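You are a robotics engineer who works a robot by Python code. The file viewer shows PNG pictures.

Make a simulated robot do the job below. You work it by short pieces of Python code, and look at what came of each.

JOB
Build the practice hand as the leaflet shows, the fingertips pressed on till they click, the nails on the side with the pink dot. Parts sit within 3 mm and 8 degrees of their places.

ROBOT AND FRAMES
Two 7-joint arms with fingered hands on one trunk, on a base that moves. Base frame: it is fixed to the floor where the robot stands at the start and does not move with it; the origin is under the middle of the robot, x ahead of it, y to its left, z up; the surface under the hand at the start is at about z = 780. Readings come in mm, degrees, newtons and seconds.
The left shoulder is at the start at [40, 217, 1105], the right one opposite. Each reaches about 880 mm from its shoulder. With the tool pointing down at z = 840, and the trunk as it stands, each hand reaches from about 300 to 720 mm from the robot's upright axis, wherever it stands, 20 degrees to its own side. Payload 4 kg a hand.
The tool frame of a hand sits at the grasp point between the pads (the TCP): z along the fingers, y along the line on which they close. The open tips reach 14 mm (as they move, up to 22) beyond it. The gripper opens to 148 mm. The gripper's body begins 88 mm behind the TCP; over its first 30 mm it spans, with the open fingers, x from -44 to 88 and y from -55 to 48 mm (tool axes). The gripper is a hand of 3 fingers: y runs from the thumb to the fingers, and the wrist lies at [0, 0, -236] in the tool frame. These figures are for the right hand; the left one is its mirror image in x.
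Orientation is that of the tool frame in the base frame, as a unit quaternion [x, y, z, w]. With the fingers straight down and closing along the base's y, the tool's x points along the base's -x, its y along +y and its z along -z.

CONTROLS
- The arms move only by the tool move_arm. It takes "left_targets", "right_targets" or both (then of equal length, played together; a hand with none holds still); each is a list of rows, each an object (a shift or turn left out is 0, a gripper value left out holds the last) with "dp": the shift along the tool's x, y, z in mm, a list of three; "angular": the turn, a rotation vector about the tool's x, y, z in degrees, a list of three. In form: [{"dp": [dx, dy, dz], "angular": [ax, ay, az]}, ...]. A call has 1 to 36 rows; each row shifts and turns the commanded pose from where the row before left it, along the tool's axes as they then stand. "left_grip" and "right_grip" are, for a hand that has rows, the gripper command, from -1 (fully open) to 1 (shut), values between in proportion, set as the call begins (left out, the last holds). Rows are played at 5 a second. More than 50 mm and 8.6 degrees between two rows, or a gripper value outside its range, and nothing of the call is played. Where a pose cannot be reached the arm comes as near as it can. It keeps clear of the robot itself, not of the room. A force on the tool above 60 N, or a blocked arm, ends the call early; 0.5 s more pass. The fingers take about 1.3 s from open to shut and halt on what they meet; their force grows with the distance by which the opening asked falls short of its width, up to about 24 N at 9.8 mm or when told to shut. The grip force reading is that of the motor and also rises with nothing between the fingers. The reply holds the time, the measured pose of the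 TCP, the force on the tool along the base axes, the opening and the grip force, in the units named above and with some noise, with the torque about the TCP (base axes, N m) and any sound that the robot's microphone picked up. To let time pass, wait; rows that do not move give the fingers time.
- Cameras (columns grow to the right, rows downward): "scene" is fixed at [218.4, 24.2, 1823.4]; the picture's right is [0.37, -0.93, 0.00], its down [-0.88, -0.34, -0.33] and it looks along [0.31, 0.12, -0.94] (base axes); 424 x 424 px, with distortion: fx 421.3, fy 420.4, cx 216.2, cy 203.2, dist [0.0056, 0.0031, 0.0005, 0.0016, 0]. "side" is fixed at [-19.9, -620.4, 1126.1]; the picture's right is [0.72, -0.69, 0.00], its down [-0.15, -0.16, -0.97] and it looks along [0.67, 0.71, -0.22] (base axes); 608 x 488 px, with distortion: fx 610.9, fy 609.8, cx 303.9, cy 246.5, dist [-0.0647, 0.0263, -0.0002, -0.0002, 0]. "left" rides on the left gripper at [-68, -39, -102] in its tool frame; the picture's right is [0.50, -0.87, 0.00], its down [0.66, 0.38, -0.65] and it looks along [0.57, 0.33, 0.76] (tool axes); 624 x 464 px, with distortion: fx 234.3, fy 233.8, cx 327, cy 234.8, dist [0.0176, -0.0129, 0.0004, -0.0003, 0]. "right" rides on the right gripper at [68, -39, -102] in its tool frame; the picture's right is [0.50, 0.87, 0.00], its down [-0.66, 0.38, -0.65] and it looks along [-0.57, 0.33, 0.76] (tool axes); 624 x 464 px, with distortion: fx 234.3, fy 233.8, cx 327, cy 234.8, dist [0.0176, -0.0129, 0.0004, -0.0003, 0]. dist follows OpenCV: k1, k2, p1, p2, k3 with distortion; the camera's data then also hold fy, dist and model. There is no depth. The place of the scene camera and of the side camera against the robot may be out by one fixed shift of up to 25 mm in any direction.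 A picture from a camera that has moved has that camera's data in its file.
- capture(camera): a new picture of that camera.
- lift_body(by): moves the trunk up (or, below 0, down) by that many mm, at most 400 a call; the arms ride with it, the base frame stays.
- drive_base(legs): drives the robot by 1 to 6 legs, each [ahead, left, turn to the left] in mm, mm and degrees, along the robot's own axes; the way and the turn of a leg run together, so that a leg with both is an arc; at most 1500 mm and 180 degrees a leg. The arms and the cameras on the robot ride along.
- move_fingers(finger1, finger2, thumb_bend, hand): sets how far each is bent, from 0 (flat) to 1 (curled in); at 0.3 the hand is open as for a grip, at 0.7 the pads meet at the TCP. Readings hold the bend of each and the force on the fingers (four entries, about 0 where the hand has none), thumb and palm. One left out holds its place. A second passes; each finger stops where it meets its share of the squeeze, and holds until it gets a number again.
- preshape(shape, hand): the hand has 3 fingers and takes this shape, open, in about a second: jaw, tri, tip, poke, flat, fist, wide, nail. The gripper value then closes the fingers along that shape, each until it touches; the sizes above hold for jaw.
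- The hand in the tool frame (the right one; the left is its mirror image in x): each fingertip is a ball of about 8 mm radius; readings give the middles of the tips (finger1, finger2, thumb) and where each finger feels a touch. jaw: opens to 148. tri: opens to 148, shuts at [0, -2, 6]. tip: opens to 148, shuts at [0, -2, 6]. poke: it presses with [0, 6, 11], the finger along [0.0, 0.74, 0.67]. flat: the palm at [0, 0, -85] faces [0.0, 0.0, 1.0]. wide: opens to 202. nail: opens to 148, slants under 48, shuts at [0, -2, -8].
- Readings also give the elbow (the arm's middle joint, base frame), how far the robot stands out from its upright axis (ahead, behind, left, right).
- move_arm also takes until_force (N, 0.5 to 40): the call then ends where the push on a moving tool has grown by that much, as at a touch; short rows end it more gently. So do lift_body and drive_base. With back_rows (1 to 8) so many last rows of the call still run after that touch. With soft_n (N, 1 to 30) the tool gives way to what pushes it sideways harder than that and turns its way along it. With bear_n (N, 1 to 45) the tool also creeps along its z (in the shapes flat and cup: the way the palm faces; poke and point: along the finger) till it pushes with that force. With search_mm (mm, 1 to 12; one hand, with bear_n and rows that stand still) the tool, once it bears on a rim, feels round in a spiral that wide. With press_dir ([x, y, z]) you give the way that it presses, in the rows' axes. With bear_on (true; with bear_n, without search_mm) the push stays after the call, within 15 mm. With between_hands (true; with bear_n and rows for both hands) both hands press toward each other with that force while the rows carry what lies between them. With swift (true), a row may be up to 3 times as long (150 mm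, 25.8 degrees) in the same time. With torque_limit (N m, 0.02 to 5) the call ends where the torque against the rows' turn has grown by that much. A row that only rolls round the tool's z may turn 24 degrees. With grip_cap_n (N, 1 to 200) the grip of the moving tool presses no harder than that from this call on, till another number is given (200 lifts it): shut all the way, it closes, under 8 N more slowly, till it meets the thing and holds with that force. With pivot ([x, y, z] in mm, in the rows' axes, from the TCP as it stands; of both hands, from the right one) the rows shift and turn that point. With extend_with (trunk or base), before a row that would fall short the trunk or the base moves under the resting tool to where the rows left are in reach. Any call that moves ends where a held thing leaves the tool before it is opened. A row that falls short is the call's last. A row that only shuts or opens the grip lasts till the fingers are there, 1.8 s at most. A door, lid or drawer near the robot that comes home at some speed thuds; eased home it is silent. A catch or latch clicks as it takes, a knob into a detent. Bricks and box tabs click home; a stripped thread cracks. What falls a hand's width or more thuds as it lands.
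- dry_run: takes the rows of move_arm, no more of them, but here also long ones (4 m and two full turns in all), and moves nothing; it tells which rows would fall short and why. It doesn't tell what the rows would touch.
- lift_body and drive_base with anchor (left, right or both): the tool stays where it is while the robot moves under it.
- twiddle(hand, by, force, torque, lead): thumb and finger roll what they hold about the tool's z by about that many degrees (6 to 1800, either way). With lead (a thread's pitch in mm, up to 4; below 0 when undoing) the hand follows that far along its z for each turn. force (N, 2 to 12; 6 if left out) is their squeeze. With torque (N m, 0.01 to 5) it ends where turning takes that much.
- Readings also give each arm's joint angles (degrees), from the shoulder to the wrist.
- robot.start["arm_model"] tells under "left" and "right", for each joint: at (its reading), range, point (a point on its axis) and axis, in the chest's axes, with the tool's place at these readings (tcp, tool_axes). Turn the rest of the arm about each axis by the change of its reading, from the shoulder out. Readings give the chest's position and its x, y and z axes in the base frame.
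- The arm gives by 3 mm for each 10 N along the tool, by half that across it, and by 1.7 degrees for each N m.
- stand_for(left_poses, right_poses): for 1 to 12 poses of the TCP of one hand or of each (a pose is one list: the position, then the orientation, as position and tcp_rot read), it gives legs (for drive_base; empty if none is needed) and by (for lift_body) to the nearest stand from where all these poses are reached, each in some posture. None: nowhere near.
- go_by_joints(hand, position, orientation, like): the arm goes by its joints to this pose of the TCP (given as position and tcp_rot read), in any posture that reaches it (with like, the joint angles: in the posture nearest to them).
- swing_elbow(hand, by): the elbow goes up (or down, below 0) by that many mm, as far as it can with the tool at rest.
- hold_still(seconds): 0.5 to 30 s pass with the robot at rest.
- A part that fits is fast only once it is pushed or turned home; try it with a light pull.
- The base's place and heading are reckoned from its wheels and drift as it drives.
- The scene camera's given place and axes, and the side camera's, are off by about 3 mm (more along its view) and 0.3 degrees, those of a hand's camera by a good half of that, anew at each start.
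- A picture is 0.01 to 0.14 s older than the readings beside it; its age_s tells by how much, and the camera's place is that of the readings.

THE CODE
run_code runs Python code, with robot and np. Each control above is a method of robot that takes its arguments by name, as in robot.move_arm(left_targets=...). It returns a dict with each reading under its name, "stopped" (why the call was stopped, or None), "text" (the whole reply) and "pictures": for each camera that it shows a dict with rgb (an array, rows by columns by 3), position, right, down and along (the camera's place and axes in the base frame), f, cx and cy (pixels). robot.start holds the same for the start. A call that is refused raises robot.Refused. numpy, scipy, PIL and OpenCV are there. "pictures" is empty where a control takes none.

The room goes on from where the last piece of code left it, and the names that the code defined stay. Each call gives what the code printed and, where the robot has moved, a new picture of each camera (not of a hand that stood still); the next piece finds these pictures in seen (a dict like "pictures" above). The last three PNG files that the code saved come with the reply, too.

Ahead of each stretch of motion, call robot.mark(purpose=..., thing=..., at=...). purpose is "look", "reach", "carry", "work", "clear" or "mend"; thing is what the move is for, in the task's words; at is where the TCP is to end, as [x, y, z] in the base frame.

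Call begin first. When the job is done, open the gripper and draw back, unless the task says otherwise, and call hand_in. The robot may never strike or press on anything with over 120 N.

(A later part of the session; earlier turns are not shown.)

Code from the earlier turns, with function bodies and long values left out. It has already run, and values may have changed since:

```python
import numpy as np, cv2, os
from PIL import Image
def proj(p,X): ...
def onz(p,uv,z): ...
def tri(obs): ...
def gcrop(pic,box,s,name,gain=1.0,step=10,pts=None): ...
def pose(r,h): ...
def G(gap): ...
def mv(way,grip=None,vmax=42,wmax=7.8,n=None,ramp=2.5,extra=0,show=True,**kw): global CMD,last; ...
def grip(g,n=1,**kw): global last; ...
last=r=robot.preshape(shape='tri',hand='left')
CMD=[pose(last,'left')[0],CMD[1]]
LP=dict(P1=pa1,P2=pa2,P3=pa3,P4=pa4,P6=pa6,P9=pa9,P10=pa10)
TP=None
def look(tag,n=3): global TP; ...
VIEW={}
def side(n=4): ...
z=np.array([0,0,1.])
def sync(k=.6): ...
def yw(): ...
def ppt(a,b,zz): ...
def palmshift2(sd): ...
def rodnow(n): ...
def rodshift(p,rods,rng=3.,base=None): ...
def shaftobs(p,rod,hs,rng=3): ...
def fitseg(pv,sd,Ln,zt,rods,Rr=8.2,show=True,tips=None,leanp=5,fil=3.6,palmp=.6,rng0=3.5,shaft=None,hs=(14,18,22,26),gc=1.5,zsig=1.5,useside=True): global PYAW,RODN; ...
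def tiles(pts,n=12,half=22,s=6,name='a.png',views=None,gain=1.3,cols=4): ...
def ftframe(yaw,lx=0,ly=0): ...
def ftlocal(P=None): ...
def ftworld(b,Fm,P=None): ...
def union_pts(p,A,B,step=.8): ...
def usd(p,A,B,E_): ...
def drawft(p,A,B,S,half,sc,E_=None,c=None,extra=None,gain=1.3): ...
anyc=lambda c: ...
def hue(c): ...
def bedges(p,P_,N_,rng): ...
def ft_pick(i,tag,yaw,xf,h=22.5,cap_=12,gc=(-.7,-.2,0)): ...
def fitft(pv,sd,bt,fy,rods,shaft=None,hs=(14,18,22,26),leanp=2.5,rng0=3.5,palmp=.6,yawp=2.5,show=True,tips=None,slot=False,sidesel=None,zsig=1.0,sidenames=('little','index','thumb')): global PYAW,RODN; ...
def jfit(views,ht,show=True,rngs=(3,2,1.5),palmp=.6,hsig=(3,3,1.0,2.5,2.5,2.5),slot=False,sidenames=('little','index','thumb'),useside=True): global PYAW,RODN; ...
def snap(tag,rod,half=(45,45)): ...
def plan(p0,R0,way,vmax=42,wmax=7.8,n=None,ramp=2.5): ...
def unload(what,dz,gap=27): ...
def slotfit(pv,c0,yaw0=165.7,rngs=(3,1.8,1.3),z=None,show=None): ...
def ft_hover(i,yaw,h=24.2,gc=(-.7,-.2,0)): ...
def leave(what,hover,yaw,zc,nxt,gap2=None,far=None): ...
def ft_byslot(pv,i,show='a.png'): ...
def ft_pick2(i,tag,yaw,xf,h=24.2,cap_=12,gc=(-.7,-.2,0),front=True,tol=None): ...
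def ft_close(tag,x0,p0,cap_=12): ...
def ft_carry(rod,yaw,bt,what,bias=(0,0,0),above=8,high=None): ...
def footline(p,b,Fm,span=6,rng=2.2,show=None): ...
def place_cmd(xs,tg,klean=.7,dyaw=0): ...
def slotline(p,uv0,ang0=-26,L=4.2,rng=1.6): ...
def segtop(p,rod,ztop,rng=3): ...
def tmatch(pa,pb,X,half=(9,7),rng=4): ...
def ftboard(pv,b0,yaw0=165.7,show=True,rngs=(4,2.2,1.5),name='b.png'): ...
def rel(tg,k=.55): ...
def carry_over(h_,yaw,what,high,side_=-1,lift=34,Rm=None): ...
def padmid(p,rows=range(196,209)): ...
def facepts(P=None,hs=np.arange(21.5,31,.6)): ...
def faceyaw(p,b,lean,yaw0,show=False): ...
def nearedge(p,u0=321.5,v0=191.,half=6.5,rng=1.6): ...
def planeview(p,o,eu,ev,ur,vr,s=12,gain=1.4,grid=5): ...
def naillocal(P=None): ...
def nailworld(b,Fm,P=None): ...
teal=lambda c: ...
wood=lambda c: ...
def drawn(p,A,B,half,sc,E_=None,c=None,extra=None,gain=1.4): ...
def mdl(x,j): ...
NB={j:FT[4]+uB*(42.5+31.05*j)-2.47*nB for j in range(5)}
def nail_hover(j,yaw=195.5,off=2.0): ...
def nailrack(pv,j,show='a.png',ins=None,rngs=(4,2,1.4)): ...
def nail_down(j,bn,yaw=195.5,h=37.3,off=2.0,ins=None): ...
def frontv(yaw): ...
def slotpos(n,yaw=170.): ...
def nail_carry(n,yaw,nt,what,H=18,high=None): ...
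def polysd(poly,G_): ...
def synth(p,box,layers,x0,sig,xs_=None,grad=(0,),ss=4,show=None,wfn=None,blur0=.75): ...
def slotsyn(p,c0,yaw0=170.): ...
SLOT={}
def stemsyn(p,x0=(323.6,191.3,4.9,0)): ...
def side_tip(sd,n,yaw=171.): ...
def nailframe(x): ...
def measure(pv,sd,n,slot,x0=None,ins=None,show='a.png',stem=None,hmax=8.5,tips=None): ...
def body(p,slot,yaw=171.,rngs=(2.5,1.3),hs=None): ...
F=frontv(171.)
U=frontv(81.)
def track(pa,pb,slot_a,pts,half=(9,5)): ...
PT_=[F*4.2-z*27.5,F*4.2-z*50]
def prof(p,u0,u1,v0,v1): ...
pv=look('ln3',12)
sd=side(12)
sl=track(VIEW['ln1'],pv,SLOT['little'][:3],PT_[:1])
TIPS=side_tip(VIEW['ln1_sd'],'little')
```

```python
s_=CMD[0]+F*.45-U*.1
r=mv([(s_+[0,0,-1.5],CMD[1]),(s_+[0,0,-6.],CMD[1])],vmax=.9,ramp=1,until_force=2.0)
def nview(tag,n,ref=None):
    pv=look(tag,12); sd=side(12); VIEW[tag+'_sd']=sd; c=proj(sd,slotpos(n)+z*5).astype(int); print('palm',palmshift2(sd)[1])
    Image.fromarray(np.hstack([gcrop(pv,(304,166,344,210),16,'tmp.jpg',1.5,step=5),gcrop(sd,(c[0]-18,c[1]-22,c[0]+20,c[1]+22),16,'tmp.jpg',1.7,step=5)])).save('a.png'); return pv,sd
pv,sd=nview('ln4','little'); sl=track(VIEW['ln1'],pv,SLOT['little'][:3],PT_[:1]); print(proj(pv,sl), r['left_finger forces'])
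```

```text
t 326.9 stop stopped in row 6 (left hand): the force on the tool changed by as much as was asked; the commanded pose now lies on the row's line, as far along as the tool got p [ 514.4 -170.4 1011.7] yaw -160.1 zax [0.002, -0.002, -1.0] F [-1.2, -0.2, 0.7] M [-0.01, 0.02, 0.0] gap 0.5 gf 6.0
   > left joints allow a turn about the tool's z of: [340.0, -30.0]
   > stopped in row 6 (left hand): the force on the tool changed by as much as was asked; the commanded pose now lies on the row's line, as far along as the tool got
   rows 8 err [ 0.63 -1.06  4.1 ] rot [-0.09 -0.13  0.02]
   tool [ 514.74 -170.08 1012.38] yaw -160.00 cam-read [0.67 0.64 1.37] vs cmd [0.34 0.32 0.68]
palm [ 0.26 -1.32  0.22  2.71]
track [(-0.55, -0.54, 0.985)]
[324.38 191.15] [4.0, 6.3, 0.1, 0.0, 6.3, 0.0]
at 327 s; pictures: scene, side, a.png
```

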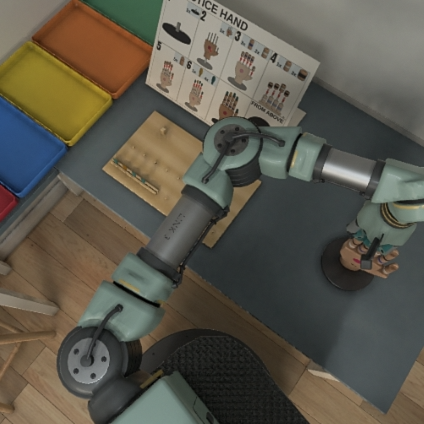

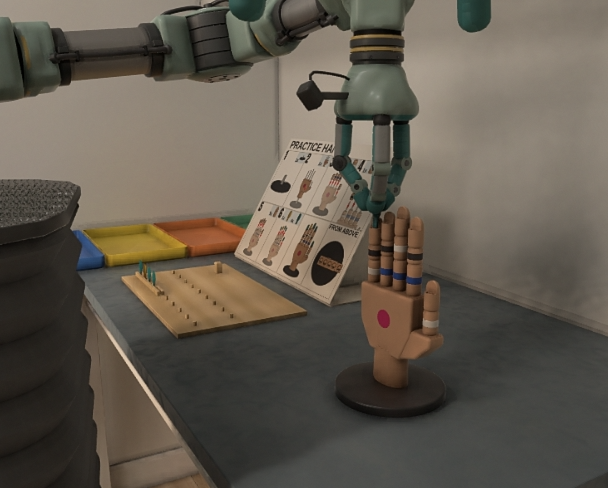

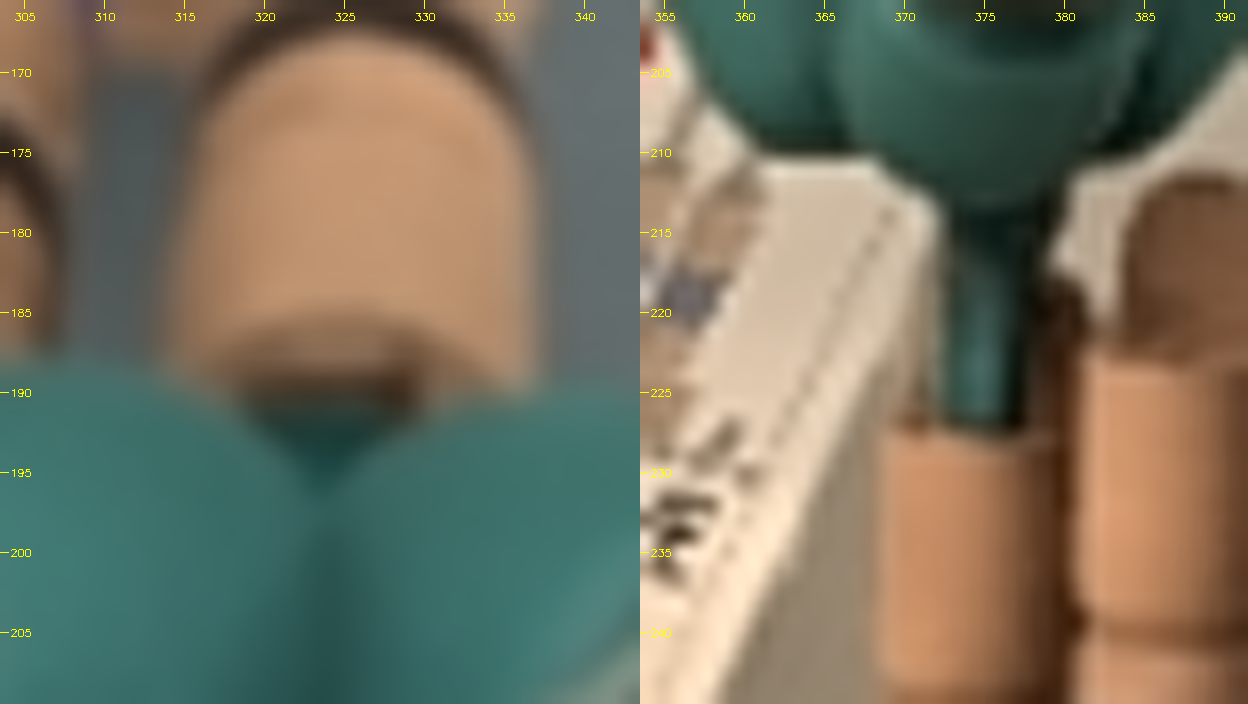

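```python
robot.mark(purpose='work',thing='slide the teal nail into the little finger\'s slot',at=[512.5,-169.,1003.])
def resync():
    p,R=pose(last,'left'); CMD[0]=TP[0].copy()
r=mv([(CMD[0]+F*2.8+U*.7,CMD[1])],vmax=.5,ramp=1,bear_n=1.0)
pv,sd=nview('ln5','little'); sl=track(VIEW['ln1'],pv,SLOT['little'][:3],PT_[:1]); print(proj(pv,sl), r['left_finger forces'],r['left_touch'])
```

```text
t 328.6 stop None p [ 513.1 -169.2 1011.9] yaw -160.0 zax [0.002, -0.002, -1.0] F [0.8, -0.9, 0.1] M [0.0, -0.05, -0.01] gap 1.8 gf 5.8
   > left joints allow a turn about the tool's z of: [340.0, -30.0]
   rows 7 err [1.36 0.07 0.2 ] rot [-0.09 -0.13  0.14]
   tool [ 512.99 -168.82 1012.2 ] yaw -159.95 cam-read [-0.22  0.75  0.59] vs cmd [1.24 0.45 0.5 ]
palm [ 0.19 -1.2   0.19  2.7 ]
track [(-0.81, -0.4, 0.982)]
[323.25 194.1 ] [3.8, 6.4, 0.0, 0.0, 6.0, 0.0] [[-1.7, 2.9, 4.4], [3.2, 2.2, 5.8], [0.4, -1.2, 5.1]]
at 329 s; pictures: scene, side, a.png
```

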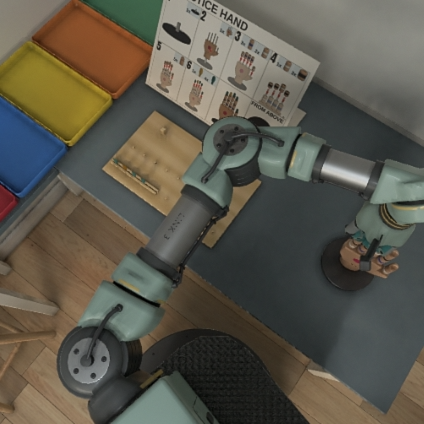

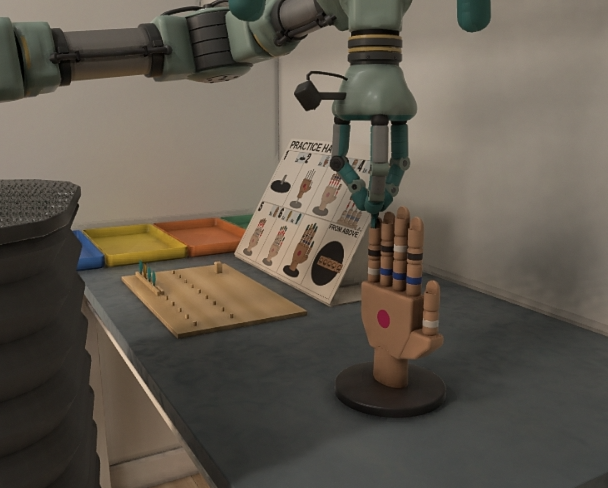

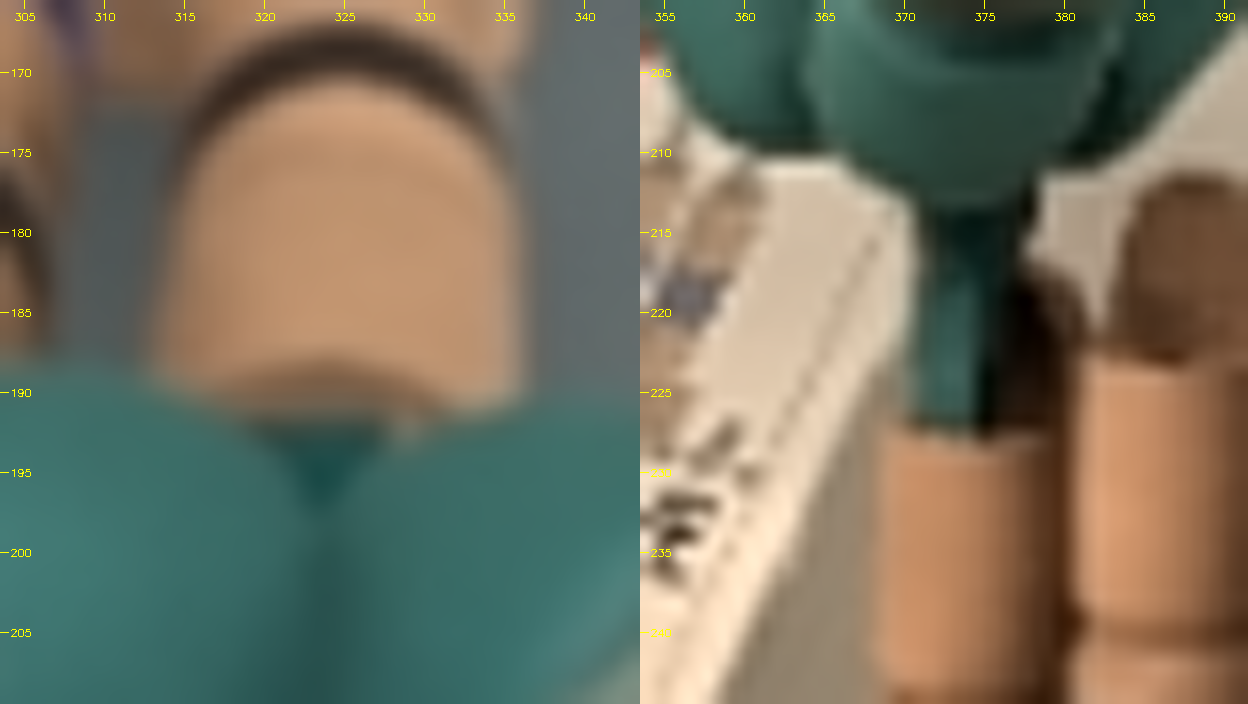

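```python
r=mv([(CMD[0]+[0,0,-9.],CMD[1])],vmax=1.5,ramp=1,until_force=2.5)
pv,sd=nview('ln6','little'); print(r['left_finger forces'],r['left_touch'])
```

```text
t 331.0 stop stopped in row 8 (left hand): the force on the tool changed by as much as was asked; the commanded pose now lies on the row's line, as far along as the tool got p [ 512.  -167.8 1004.9] yaw -160.0 zax [0.002, -0.002, -1.0] F [0.4, 0.7, 1.9] M [0.04, -0.02, 0.03] gap 2.1 gf 5.6
   > left joints allow a turn about the tool's z of: [340.0, -30.0]
   > stopped in row 8 (left hand): the force on the tool changed by as much as was asked; the commanded pose now lies on the row's line, as far along as the tool got
   rows 8 err [0.26 1.47 2.2 ] rot [-0.09 -0.13  0.14]
   tool [ 512.37 -167.93 1004.94] yaw -159.94 cam-read [ 0.74 -0.25  0.09] vs cmd [ 0.37 -0.13  0.04]
palm [ 0.16 -1.04  0.11  2.  ]
[4.0, 8.3, 0.0, 0.0, 6.1, 0.1] [[-2.6, 3.0, 5.4], [3.1, 2.0, 6.6], [1.2, -0.9, 5.2]]
at 331 s; pictures: scene, left, side, a.png
```

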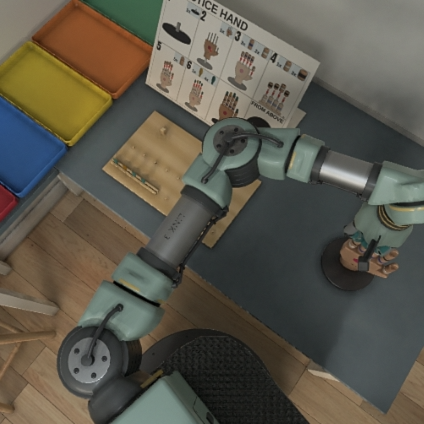

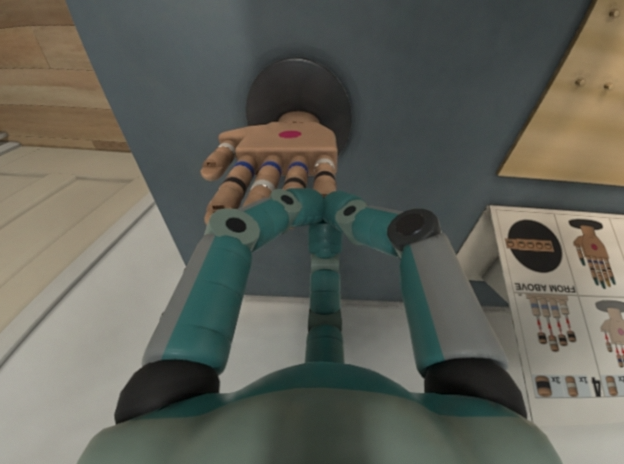

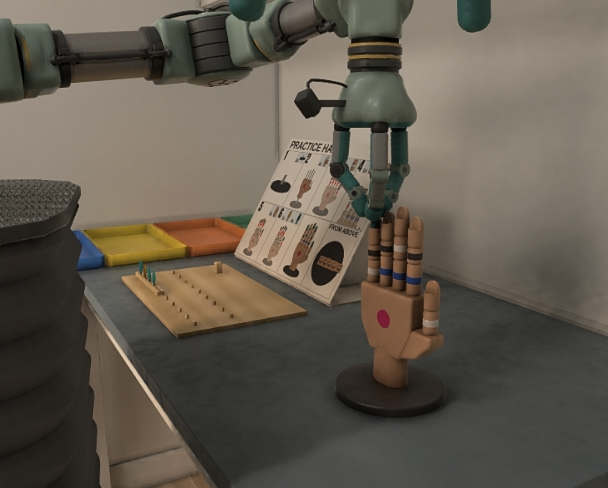

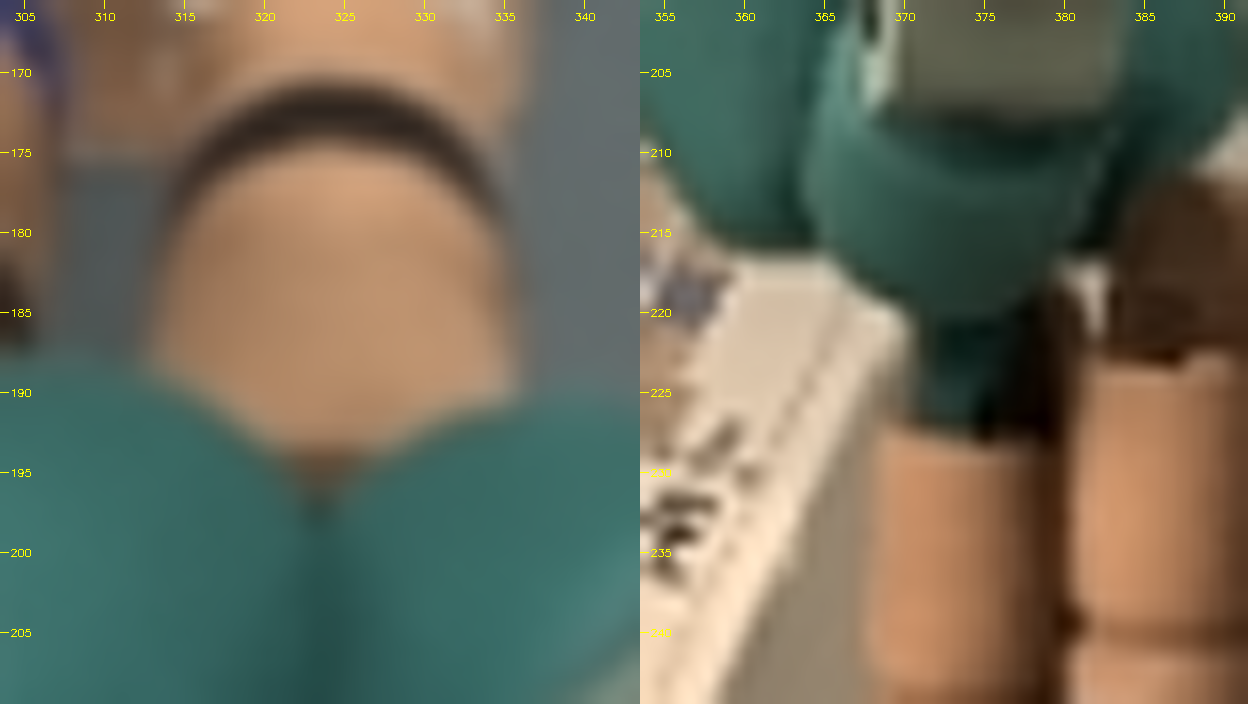

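```python
robot.mark(purpose='clear',thing='teal nail on the little finger',at=[float(v) for v in CMD[0]])
r=grip(G(21))
pv=look('ln7',12); sd=side(12); VIEW['ln7_sd']=sd
sl=track(VIEW['ln1'],pv,SLOT['little'][:3],PT_[:1])
ims=[]
for dep in(7,10,12):
    A,B=nailworld(sl-z*dep,ftframe(171)); ims.append(drawn(pv,A,B,(22,28),8,c=(324,208)))
A,B=nailworld(slotpos('little',171)-z*10,ftframe(171)); ims.append(drawn(sd,A,B,(16,16),14,c=(374,218),gain=1.8))
Image.fromarray(np.hstack(ims)).save('a.png')
```

```text
t 332.3 stop None p [ 511.7 -167.7 1004.5] yaw -160.0 zax [0.002, -0.002, -1.0] F [0.2, 0.3, -0.3] M [-0.05, 0.03, 0.04] gap 22.7 gf 0.0
   > left joints allow a turn about the tool's z of: [340.0, -30.0]
   tips [[-15.2, 9.5, 5.8], [15.6, 10.0, 5.2], [0.2, -18.0, 6.1]] ff [0.0, 0.1, 0.0, 0.1, 0.0, 0.1]
   tool [ 512.05 -167.83 1004.53] yaw -159.95 cam-read [ 0.7  -0.27  0.06] vs cmd [ 0.05 -0.03 -0.37]
track [(0.08, -0.07, 0.98)]
at 332 s; pictures: scene, left, side, a.png
```

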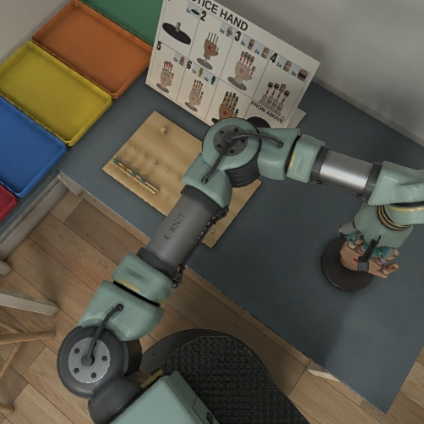

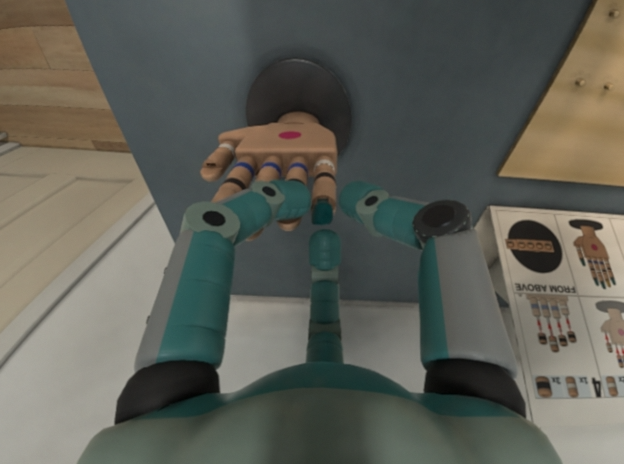

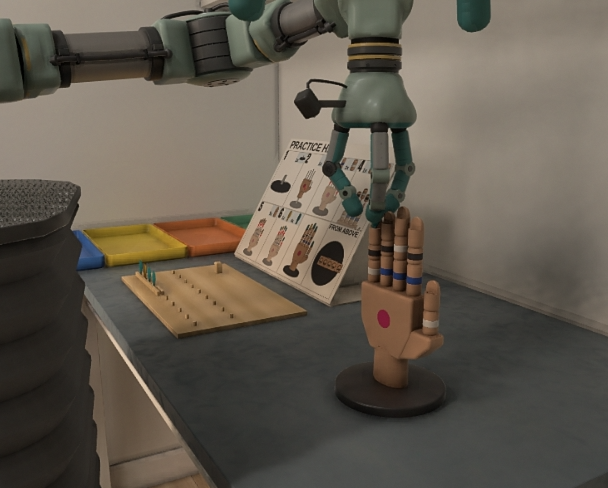

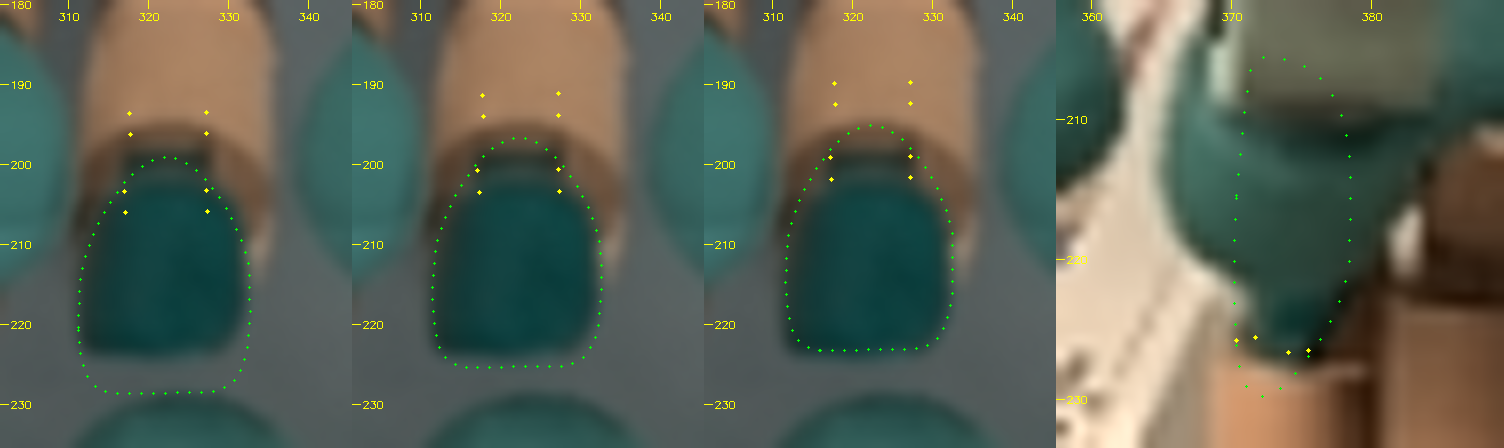

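```python
r=mv([(CMD[0]+[0,0,22],CMD[1])],vmax=10,ramp=2)
pv=look('ln8',12); sd=side(14); VIEW['ln8_sd']=sd
sl=track(VIEW['ln1'],pv,SLOT['little'][:3],PT_[:1])
ims=[drawn(pv,*nailworld(sl-z*11.5,ftframe(171)),(22,28),10,c=(324,195))]
for dep in(7.5,12): ims.append(drawn(sd,*nailworld(slotpos('little',171)-z*dep,ftframe(171)),(14,20),14,c=(374,214),gain=1.6))
Image.fromarray(np.hstack(ims)).save('a.png')
```

```text
t 333.7 stop None p [ 510.4 -166.9 1025.9] yaw -160.0 zax [0.002, -0.002, -1.0] F [-0.4, -1.6, 0.0] M [0.01, -0.01, 0.01] gap 22.6 gf 0.1
   > left joints allow a turn about the tool's z of: [340.0, -30.0]
   rows 5 err [-1.6  0.9 -1. ] rot [-0.09 -0.13  0.14]
   tool [ 509.69 -167.66 1026.6 ] yaw -159.96 cam-read [-1.41 -1.52  1.4 ] vs cmd [-2.31  0.14 -0.3 ]
track [(0.78, -0.47, 0.979)]
at 334 s; pictures: scene, left, side, a.png
```

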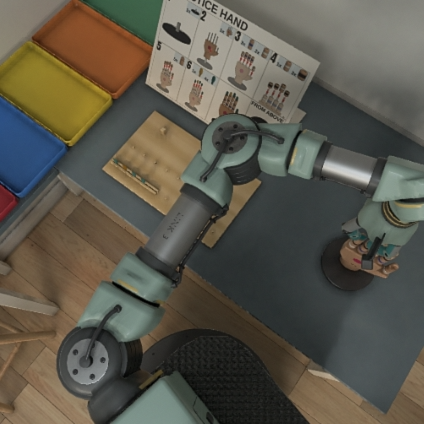

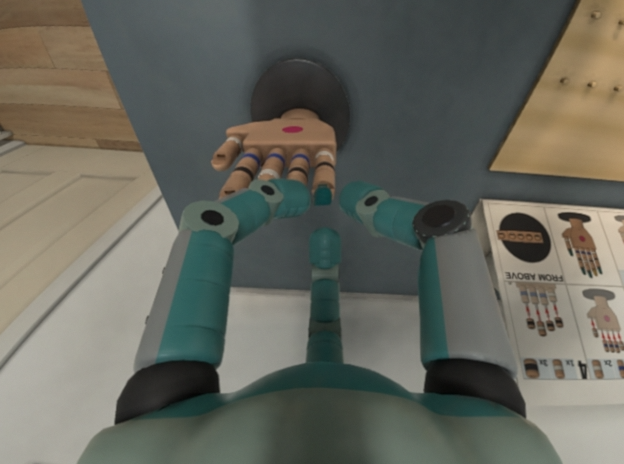

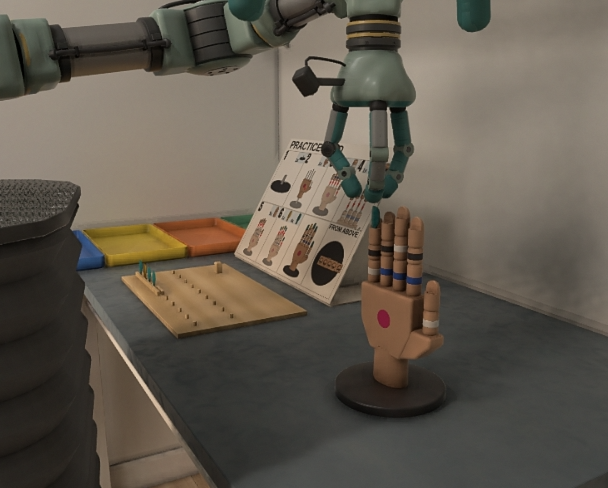

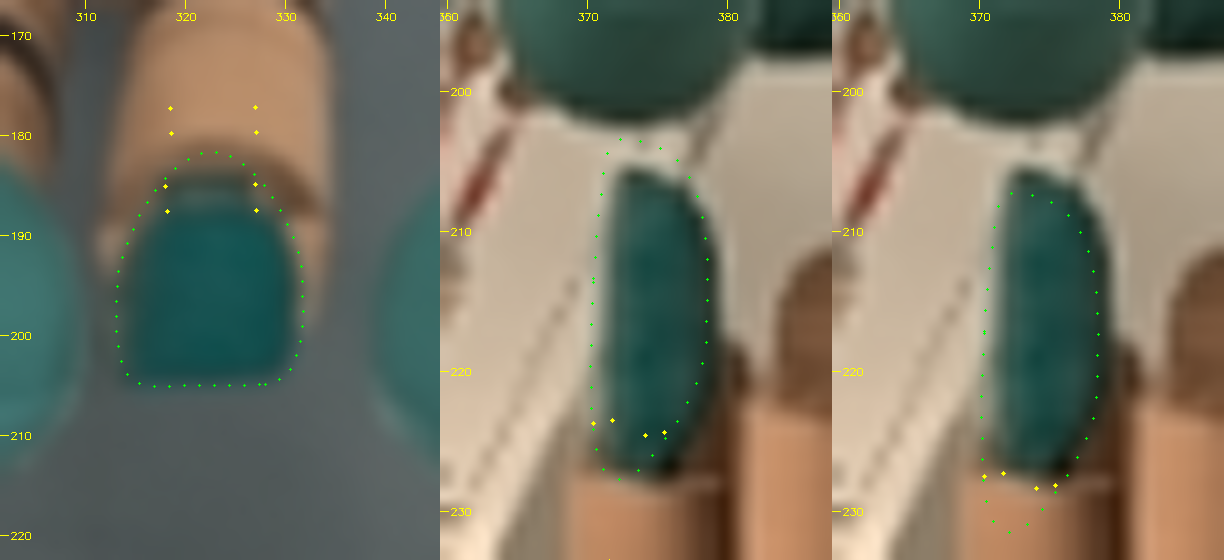

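```python
sb=VIEW['side_board']
ims=[drawn(sb,*nailworld(NB[j],ftframe(165.6)),(8,17),16,c=proj(sb,NB[j]+z*22),gain=1.5) for j in(0,2,4)]
s1=VIEW['ln1_sd']; ims.append(gcrop(s1,(365,190,383,224),16,'tmp.jpg',1.7,step=5)); ims.append(gcrop(sd,(365,200,383,234),16,'tmp.jpg',1.9,step=5))
Image.fromarray(np.hstack(ims)).save('a.png')
# the finished hand on the leaflet
gcrop(VIEW['ln1'],(545,200,605,285),12,'b.png',1.3); gcrop(VIEW['n0_hover'],(200,325,400,400),6,'c.png',1.3);
```

```text
at 334 s; pictures: a.png, b.png, c.png
```

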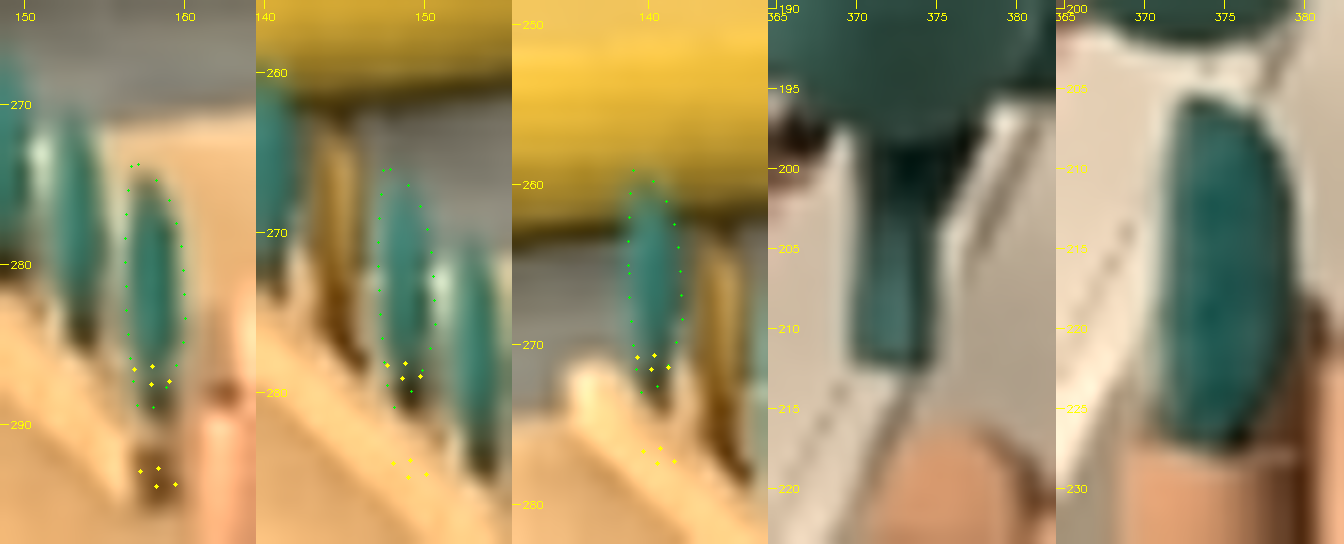

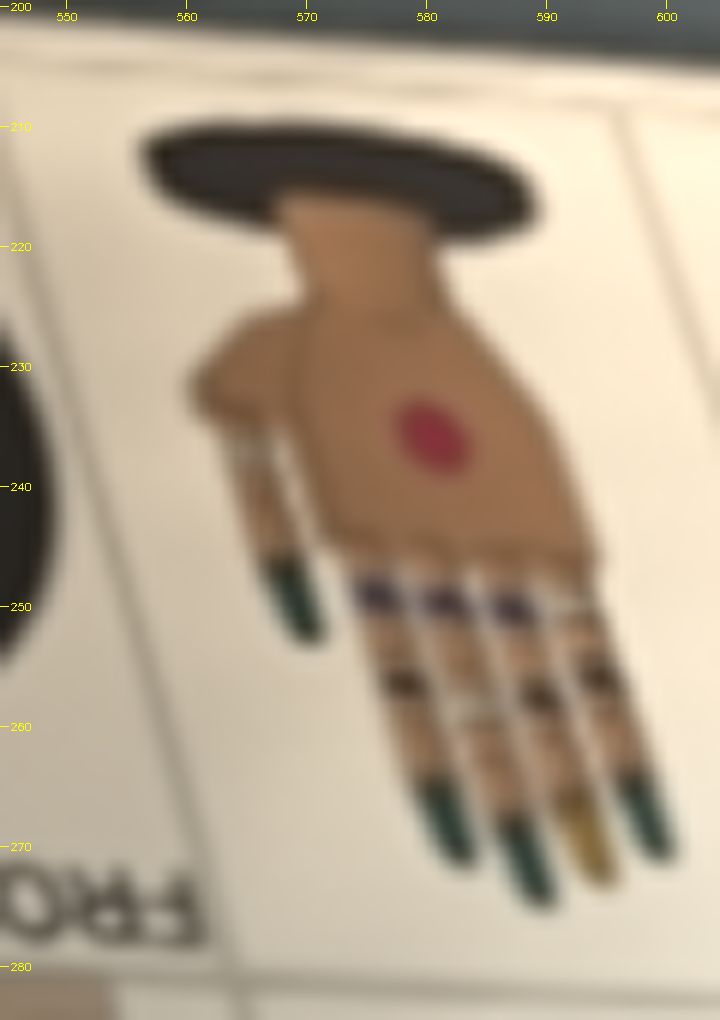

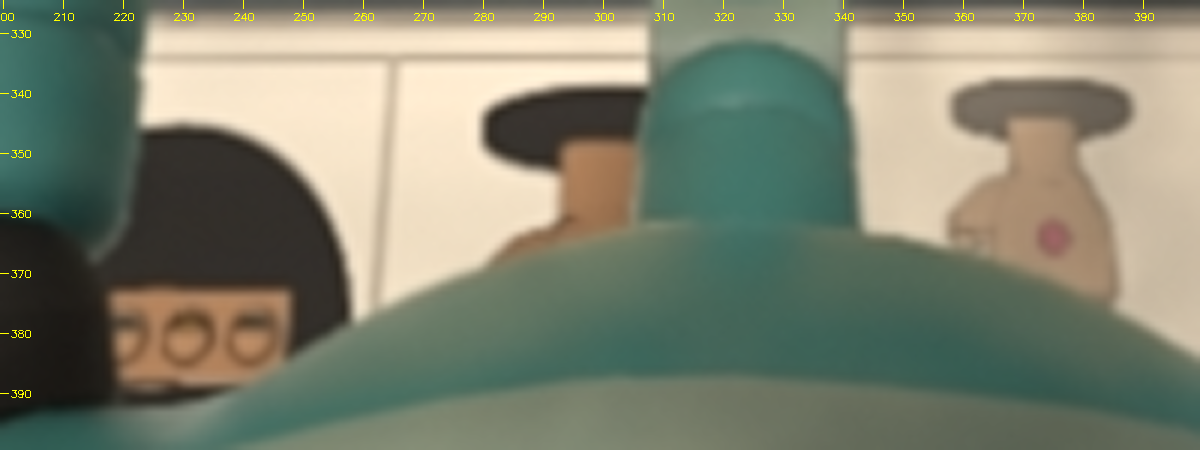

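```python
sdb=VIEW['side_board']
pts={'dot':[(VIEW['ln1'],(580.3,236)),(sdb,(297.5,258))]}
gcrop(sdb,(275,215,325,290),10,'b.png',1.3)
# leaflet plane from two things seen in several views: the pink dots of pictures 6 and 'finished'
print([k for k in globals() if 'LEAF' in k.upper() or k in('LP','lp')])
ims=[gcrop(VIEW[k],b,5,'tmp.jpg',1.3) for k,b in(('f2_hover',(480,290,600,440)),('f2_low2',(490,310,610,460)))]
Image.fromarray(np.hstack(ims)).save('a.png')
```

```text
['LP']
at 334 s; pictures: b.png, a.png
```

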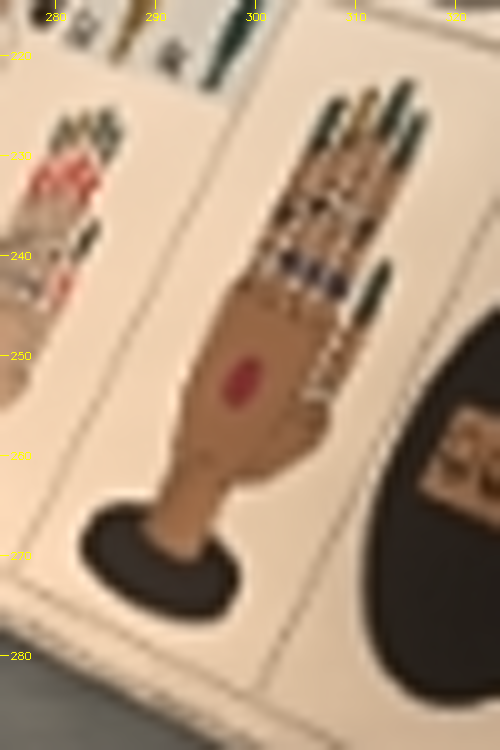

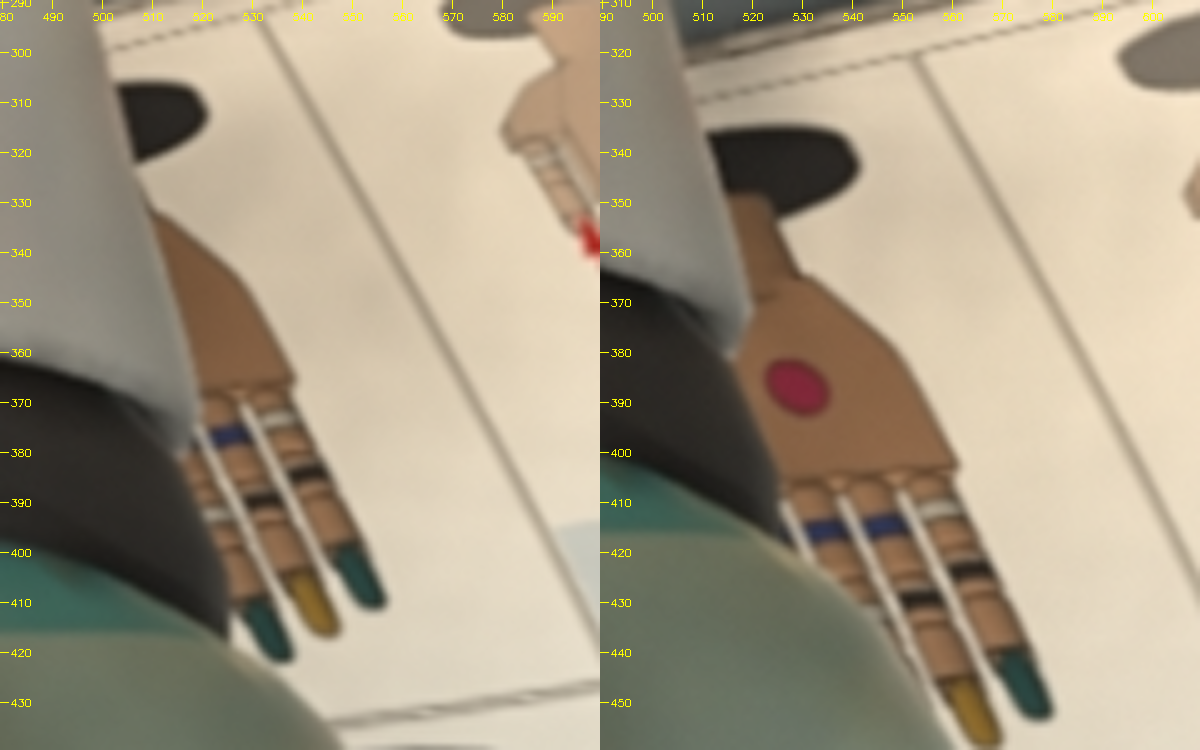

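```python
print(LP if not isinstance(LP,dict) else {k:(v if np.size(v)<12 else type(v)) for k,v in LP.items()})
V=VIEW
dot,e1=tri([(V['f2_low2'],(529,387)),(V['ln1'],(580.3,236)),(sdb,(298.6,252.8))]); print(dot,e1)
blk,e2=tri([(V['f2_low2'],(563.7,423.5)),(V['f2_hover'],(541,384)),(V['ln1'],(594.3,255.8)),(sdb,(303,235.3))]); print(blk,e2)
top,e3=tri([(V['f2_low2'],(578,453.3)),(V['f2_hover'],(555,411.3)),(V['ln1'],(599.8,271.3)),(sdb,(308.3,224))]); print(top,e3)
wh,e4=tri([(V['f2_low2'],(557,411.5)),(V['f2_hover'],(535,373.5)),(V['ln1'],(591.7,250)),(sdb,(300.8,240))]); print(wh,e4)
bs,e5=tri([(V['f2_low2'],(541.5,342.5)),(V['f2_hover'],(521,312)),(V['ln1'],(589.3,216.5))]); print(bs,e5)
```

```text
52],
        ...,
        [ 60,  67,  67],
        [ 61,  68,  68],
        [ 60,  68,  67]],

       [[ 46,  52,  51],
        [ 47,  52,  52],
        [ 48,  52,  52],
        ...,
        [ 60,  67,  68],
        [ 60,  68,  68],
        [ 61,  68,  67]],

       [[ 46,  52,  51],
        [ 48,  53,  52],
        [ 48,  53,  52],
        ...,
        [ 60,  68,  67],
        [ 61,  68,  67],
        [ 61,  68,  67]],

       ...,

       [[ 84,  86,  81],
        [ 76,  77,  73],
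        [ 66,  66,  62],
        ...,
        [154, 146, 126],
        [150, 142, 122],
        [148, 140, 120]],

       [[ 86,  88,  84],
        [ 98,  99,  95],
        [ 95,  96,  92],
        ...,
        [154, 147, 126],
        [152, 145, 125],
        [155, 148, 127]],

       [[ 90,  92,  88],
        [ 98, 100,  96],
        [105, 107, 103],
        ...,
        [158, 150, 130],
        [158, 150, 130],
        [158, 150, 130]]], shape=(464, 624, 3), dtype=uint8), 'frgb': array([[[ 47.  ,  51.5 ,  52.  ],
        [ 46.25,  51.25,  50.75],
        [ 47.5 ,  52.5 ,  51.75],
        ...,
        [ 60.  ,  67.25,  67.  ],
        [ 60.75,  68.5 ,  68.  ],
        [ 60.25,  68.  ,  67.  ]],

       [[ 46.5 ,  51.5 ,  51.25],
        [ 47.25,  52.  ,  51.5 ],
        [ 48.  ,  52.5 ,  52.  ],
        ...,
        [ 60.25,  67.25,  67.5 ],
        [ 60.5 ,  68.  ,  67.5 ],
        [ 61.  ,  68.  ,  67.25]],

       [[ 46.5 ,  51.75,  51.25],
        [ 47.75,  52.75,  52.  ],
        [ 48.25,  52.75,  52.25],
        ...,
        [ 60.5 ,  67.75,  67.  ],
        [ 60.75,  68.25,  67.25],
        [ 61.25,  68.  ,  67.25]],

       ...,

       [[ 84.5 ,  85.5 ,  81.25],
        [ 75.75,  77.25,  73.25],
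        [ 65.5 ,  66.5 ,  62.5 ],
        ...,
        [154.5 , 146.5 , 126.  ],
        [150.  , 142.5 , 122.25],
        [148.  , 140.25, 120.25]],

       [[ 86.  ,  88.25,  83.75],
        [ 97.5 ,  98.75,  95.  ],
        [ 94.75,  95.75,  92.25],
        ...,
        [154.25, 146.75, 126.5 ],
        [152.5 , 145.25, 124.75],
        [155.25, 147.5 , 127.25]],

       [[ 89.75,  92.  ,  88.25],
        [ 97.75,  99.5 ,  95.75],
        [105.25, 106.75, 103.25],
        ...,
        [157.5 , 149.75, 130.25],
        [158.  , 150.5 , 130.5 ],
        [157.5 , 149.75, 129.5 ]]], shape=(464, 624, 3), dtype=float32)}, 'P9': {'position': array([ 554. , -133.6, 1005.9]), 'right': array([ 0.78, -0.63,  0.02]), 'down': array([-0.47, -0.56,  0.68]), 'along': array([-0.41, -0.53, -0.74]), 'f': 234.3, 'cx': 327.0, 'cy': 234.8, 'fy': 233.8, 'dist': array([ 0.02, -0.01,  0.  , -0.  ,  0.  ]), 'model': 'radial', 'age_s': 0.072, 'rgb': array([[[ 55,  59,  59],
        [ 56,  60,  60],
        [ 56,  61,  61],
        ...,
        [ 71,  78,  78],
        [ 70,  78,  77],
        [ 69,  77,  77]],

       [[ 55,  60,  60],
        [ 55,  60,  60],
        [ 55,  60,  60],
        ...,
        [ 71,  78,  78],
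        [ 71,  78,  78],
        [ 71,  78,  78]],

       [[ 54,  59,  59],
        [ 55,  60,  60],
        [ 56,  61,  61],
        ...,
        [ 71,  78,  78],
        [ 72,  78,  78],
        [ 70,  78,  78]],

       ...,

       [[ 37,  37,  35],
        [ 37,  36,  34],
        [ 36,  35,  33],
        ...,
        [172, 162, 141],
        [172, 163, 141],
        [172, 163, 142]],

       [[ 40,  39,  38],
        [ 40,  38,  36],
        [ 38,  38,  35],
        ...,
        [172, 163, 141],
        [172, 163, 142],
        [171, 162, 141]],

       [[ 44,  42,  40],
        [ 42,  42,  40],
        [ 41,  40,  38],
        ...,
        [171, 162, 140],
        [172, 163, 142],
        [172, 164, 142]]], shape=(464, 624, 3), dtype=uint8), 'frgb': array([[[ 55.  ,  59.  ,  59.25],
        [ 55.5 ,  60.25,  60.25],
        [ 55.75,  61.  ,  61.  ],
        ...,
        [ 71.25,  78.  ,  78.25],
        [ 70.  ,  77.5 ,  77.25],
        [ 69.25,  77.25,  77.25]],

       [[ 54.75,  59.5 ,  59.75],
        [ 54.75,  60.  ,  60.  ],
        [ 55.25,  60.5 ,  60.5 ],
        ...,
        [ 71.25,  77.5 ,  77.5 ],
        [ 71.  ,  78.5 ,  78.25],
        [ 71.  ,  78.5 ,  78.  ]],

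       [[ 53.75,  59.  ,  59.  ],
        [ 55.  ,  60.25,  60.25],
        [ 55.75,  61.  ,  61.25],
        ...,
        [ 71.25,  77.75,  77.75],
        [ 71.5 ,  78.25,  78.25],
        [ 70.25,  78.25,  77.5 ]],

       ...,

       [[ 37.25,  36.75,  35.25],
        [ 36.75,  35.75,  34.  ],
        [ 35.5 ,  34.75,  32.75],
        ...,
        [171.75, 162.5 , 140.75],
        [172.  , 163.  , 141.25],
        [171.5 , 163.  , 141.5 ]],

       [[ 40.25,  39.25,  37.75],
        [ 39.5 ,  38.25,  36.5 ],
        [ 38.  ,  37.5 ,  35.25],
        ...,
        [171.5 , 162.75, 140.75],
        [172.  , 163.  , 141.5 ],
        [171.  , 162.5 , 140.75]],

       [[ 43.5 ,  42.  ,  40.25],
        [ 42.5 ,  41.5 ,  39.5 ],
        [ 41.25,  40.25,  37.75],
        ...,
        [170.75, 161.75, 139.75],
        [172.25, 163.25, 141.5 ],
        [172.25, 164.5 , 142.25]]], shape=(464, 624, 3), dtype=float32)}, 'P10': {'position': array([ 562.3, -142.6, 1115.9]), 'right': array([ 0.71, -0.7 , -0.  ]), 'down': array([-0.54, -0.54,  0.65]), 'along': array([-0.46, -0.46, -0.76]), 'f': 234.3, 'cx': 327.0, 'cy': 234.8, 'fy': 233.8, 'dist': array([ 0.02, -0.01,  0.  , -0.  ,  0.  ]), 'model': 'radial', 'age_s': 0.071, 'rgb': array([[[122,  98,  73],
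        [122,  98,  73],
        [124, 101,  74],
        ...,
        [ 77,  84,  84],
        [ 77,  83,  84],
        [ 78,  84,  84]],

       [[122,  99,  73],
        [122, 100,  74],
        [121,  98,  72],
        ...,
        [ 77,  84,  84],
        [ 78,  84,  85],
        [ 77,  84,  84]],

       [[122,  99,  73],
        [122,  99,  74],
        [121,  98,  72],
        ...,
        [ 77,  84,  84],
        [ 77,  84,  84],
        [ 78,  84,  85]],

       ...,

       [[ 75,  83,  73],
        [ 75,  84,  73],
        [ 75,  84,  72],
        ...,
        [144, 144, 135],
        [145, 144, 136],
        [146, 144, 137]],

       [[ 75,  84,  73],
        [ 75,  84,  73],
        [ 75,  83,  72],
        ...,
        [144, 143, 135],
        [145, 144, 136],
        [147, 145, 137]],

       [[ 74,  84,  72],
        [ 74,  83,  72],
        [ 74,  83,  72],
        ...,
        [144, 143, 135],
        [145, 144, 136],
        [145, 144, 136]]], shape=(464, 624, 3), dtype=uint8), 'frgb': array([[[122.  ,  98.33,  72.83],
        [122.  ,  98.33,  72.67],
        [124.33, 100.67,  74.17],
        ...,
        [ 76.67,  83.5 ,  83.83],
        [ 76.67,  83.17,  84.  ],
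        [ 77.5 ,  83.83,  83.83]],

       [[122.33,  99.  ,  73.  ],
        [122.5 ,  99.5 ,  73.5 ],
        [121.17,  98.  ,  72.33],
        ...,
        [ 76.67,  84.  ,  83.67],
        [ 77.83,  84.33,  84.67],
        [ 77.  ,  83.5 ,  84.  ]],

       [[122.  ,  99.  ,  73.17],
        [122.5 ,  99.33,  73.5 ],
        [121.  ,  98.  ,  72.5 ],
        ...,
        [ 76.83,  83.67,  84.  ],
        [ 77.  ,  83.67,  84.  ],
        [ 77.83,  84.33,  84.67]],

       ...,

       [[ 74.83,  83.17,  73.17],
        [ 75.33,  83.5 ,  73.17],
        [ 75.33,  83.5 ,  72.5 ],
        ...,
        [144.33, 143.67, 134.83],
        [145.  , 143.83, 135.5 ],
        [146.17, 144.5 , 136.67]],

       [[ 74.67,  83.5 ,  72.83],
        [ 75.  ,  83.5 ,  73.  ],
        [ 74.67,  83.33,  72.5 ],
        ...,
        [144.17, 142.83, 135.  ],
        [145.33, 144.  , 136.  ],
        [146.67, 145.  , 137.17]],

       [[ 74.33,  83.5 ,  72.5 ],
        [ 74.33,  83.33,  72.5 ],
        [ 74.33,  83.17,  72.17],
        ...,
        [144.33, 143.  , 134.83],
        [145.33, 143.83, 136.17],
        [145.17, 144.33, 136.33]]], shape=(464, 624, 3), dtype=float32)}}
[763.11 222.56 837.28] [0.7, 1.1, 0.8]
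[782.59 231.42 867.29] [0.6, 0.7, 1.6, 0.6]
[794.68 228.82 889.05] [0.5, 0.8, 1.2, 0.5]
[777.74 232.04 858.42] [0.6, 0.7, 1.6, 0.9]
[752.5  254.81 806.  ] [0.8, 0.9, 1.5]
at 334 s; pictures: none, as the robot has not moved
```

```python
Pp=np.array([dot,blk,top,wh,bs]); c_=Pp.mean(0); nrm=np.linalg.svd(Pp-c_)[2][2]; nrm*=np.sign(nrm[2]); eu=np.cross(z,nrm); eu/=np.linalg.norm(eu); ev=np.cross(nrm,eu); print(nrm,eu,ev)
ims=[planeview(V[k],wh,eu,ev,(-16,28),(-32,50),s=9,gain=1.3) for k in('f2_low2','f2_grip','f2_hover')]
Image.fromarray(np.hstack(ims)).save('a.png')
```

```text
[-0.85  0.2   0.49] [-0.23 -0.97  0.  ] [ 0.48 -0.11  0.87]
at 334 s; pictures: a.png
```

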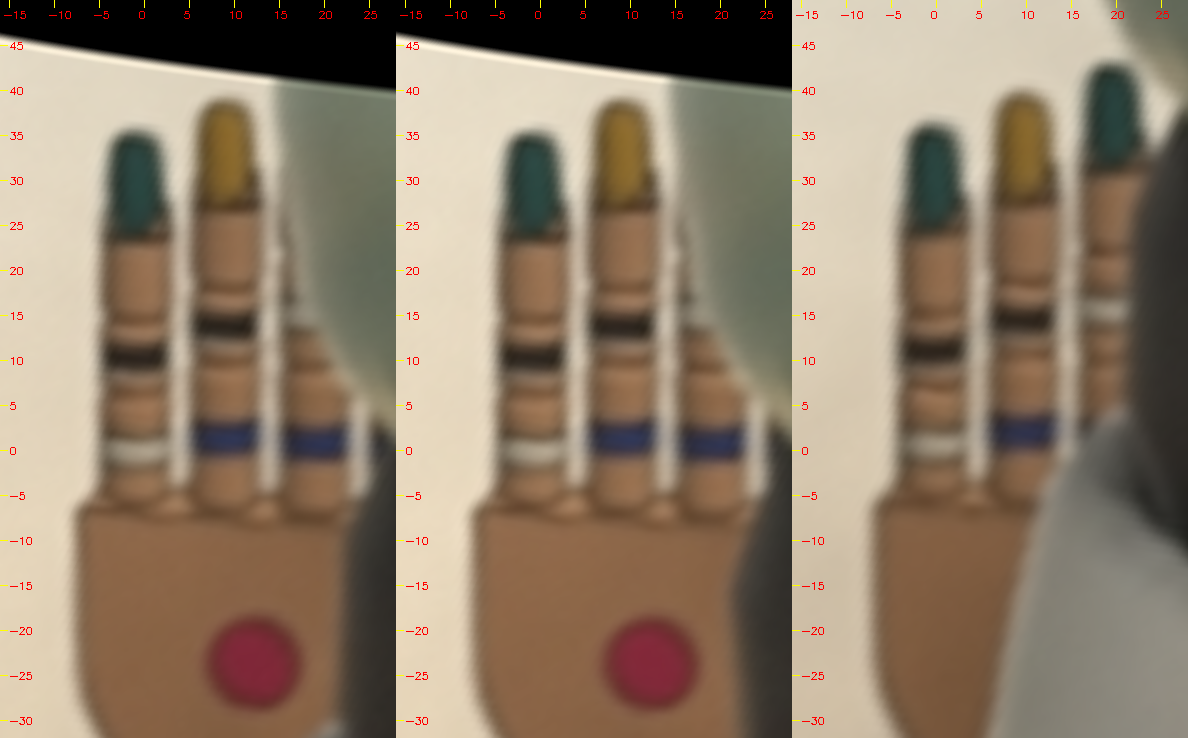

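```python
def go_nail(j,what,zc=None):
    sync(1.0); hv=nail_hover(j); s_=CMD[0].copy(); y0=yw(); dr=hv-s_; dr[2]=0; dr/=np.linalg.norm(dr)
    robot.mark(purpose='reach',thing=what,at=hv.tolist()); way=[]
    if zc: s_=np.r_[s_[:2],zc]; way.append((s_,y0))
    far=max(70,-150-s_[1]+25)
    way+=[(s_+dr*far+[0,0,6],y0),((s_+dr*far+hv-dr*45)/2+[0,0,30],(y0+195.5)/2),(hv-dr*45+[0,0,50],195.5),(hv,195.5)]
    return mv(way,vmax=46,ramp=3)
r=go_nail(1,'teal nail for the index finger')
pv=look('n1_hover',8); bn=nailrack(pv,1)
```

```text
t 338.3 stop None p [515.1 353.6 845.8] yaw -164.3 zax [0.006, -0.001, -1.0] F [-0.5, 0.6, -0.3] M [0.02, 0.01, -0.01] gap 22.6 gf 0.1
   > left joints allow a turn about the tool's z of: [290.0, -50.0]
   rows 16 err [ 0.98  3.01 -1.7 ] rot [-0.07 -0.36  0.24]
   tool [514.87 353.14 845.49] yaw -164.14 cam-read [-0.45 -0.93 -0.62] vs cmd [ 0.75  2.55 -2.01]
nail 1 shift u,n [0.52 0.06] n 50 cost 13.8
at 338 s; pictures: scene, left, side, a.png
```

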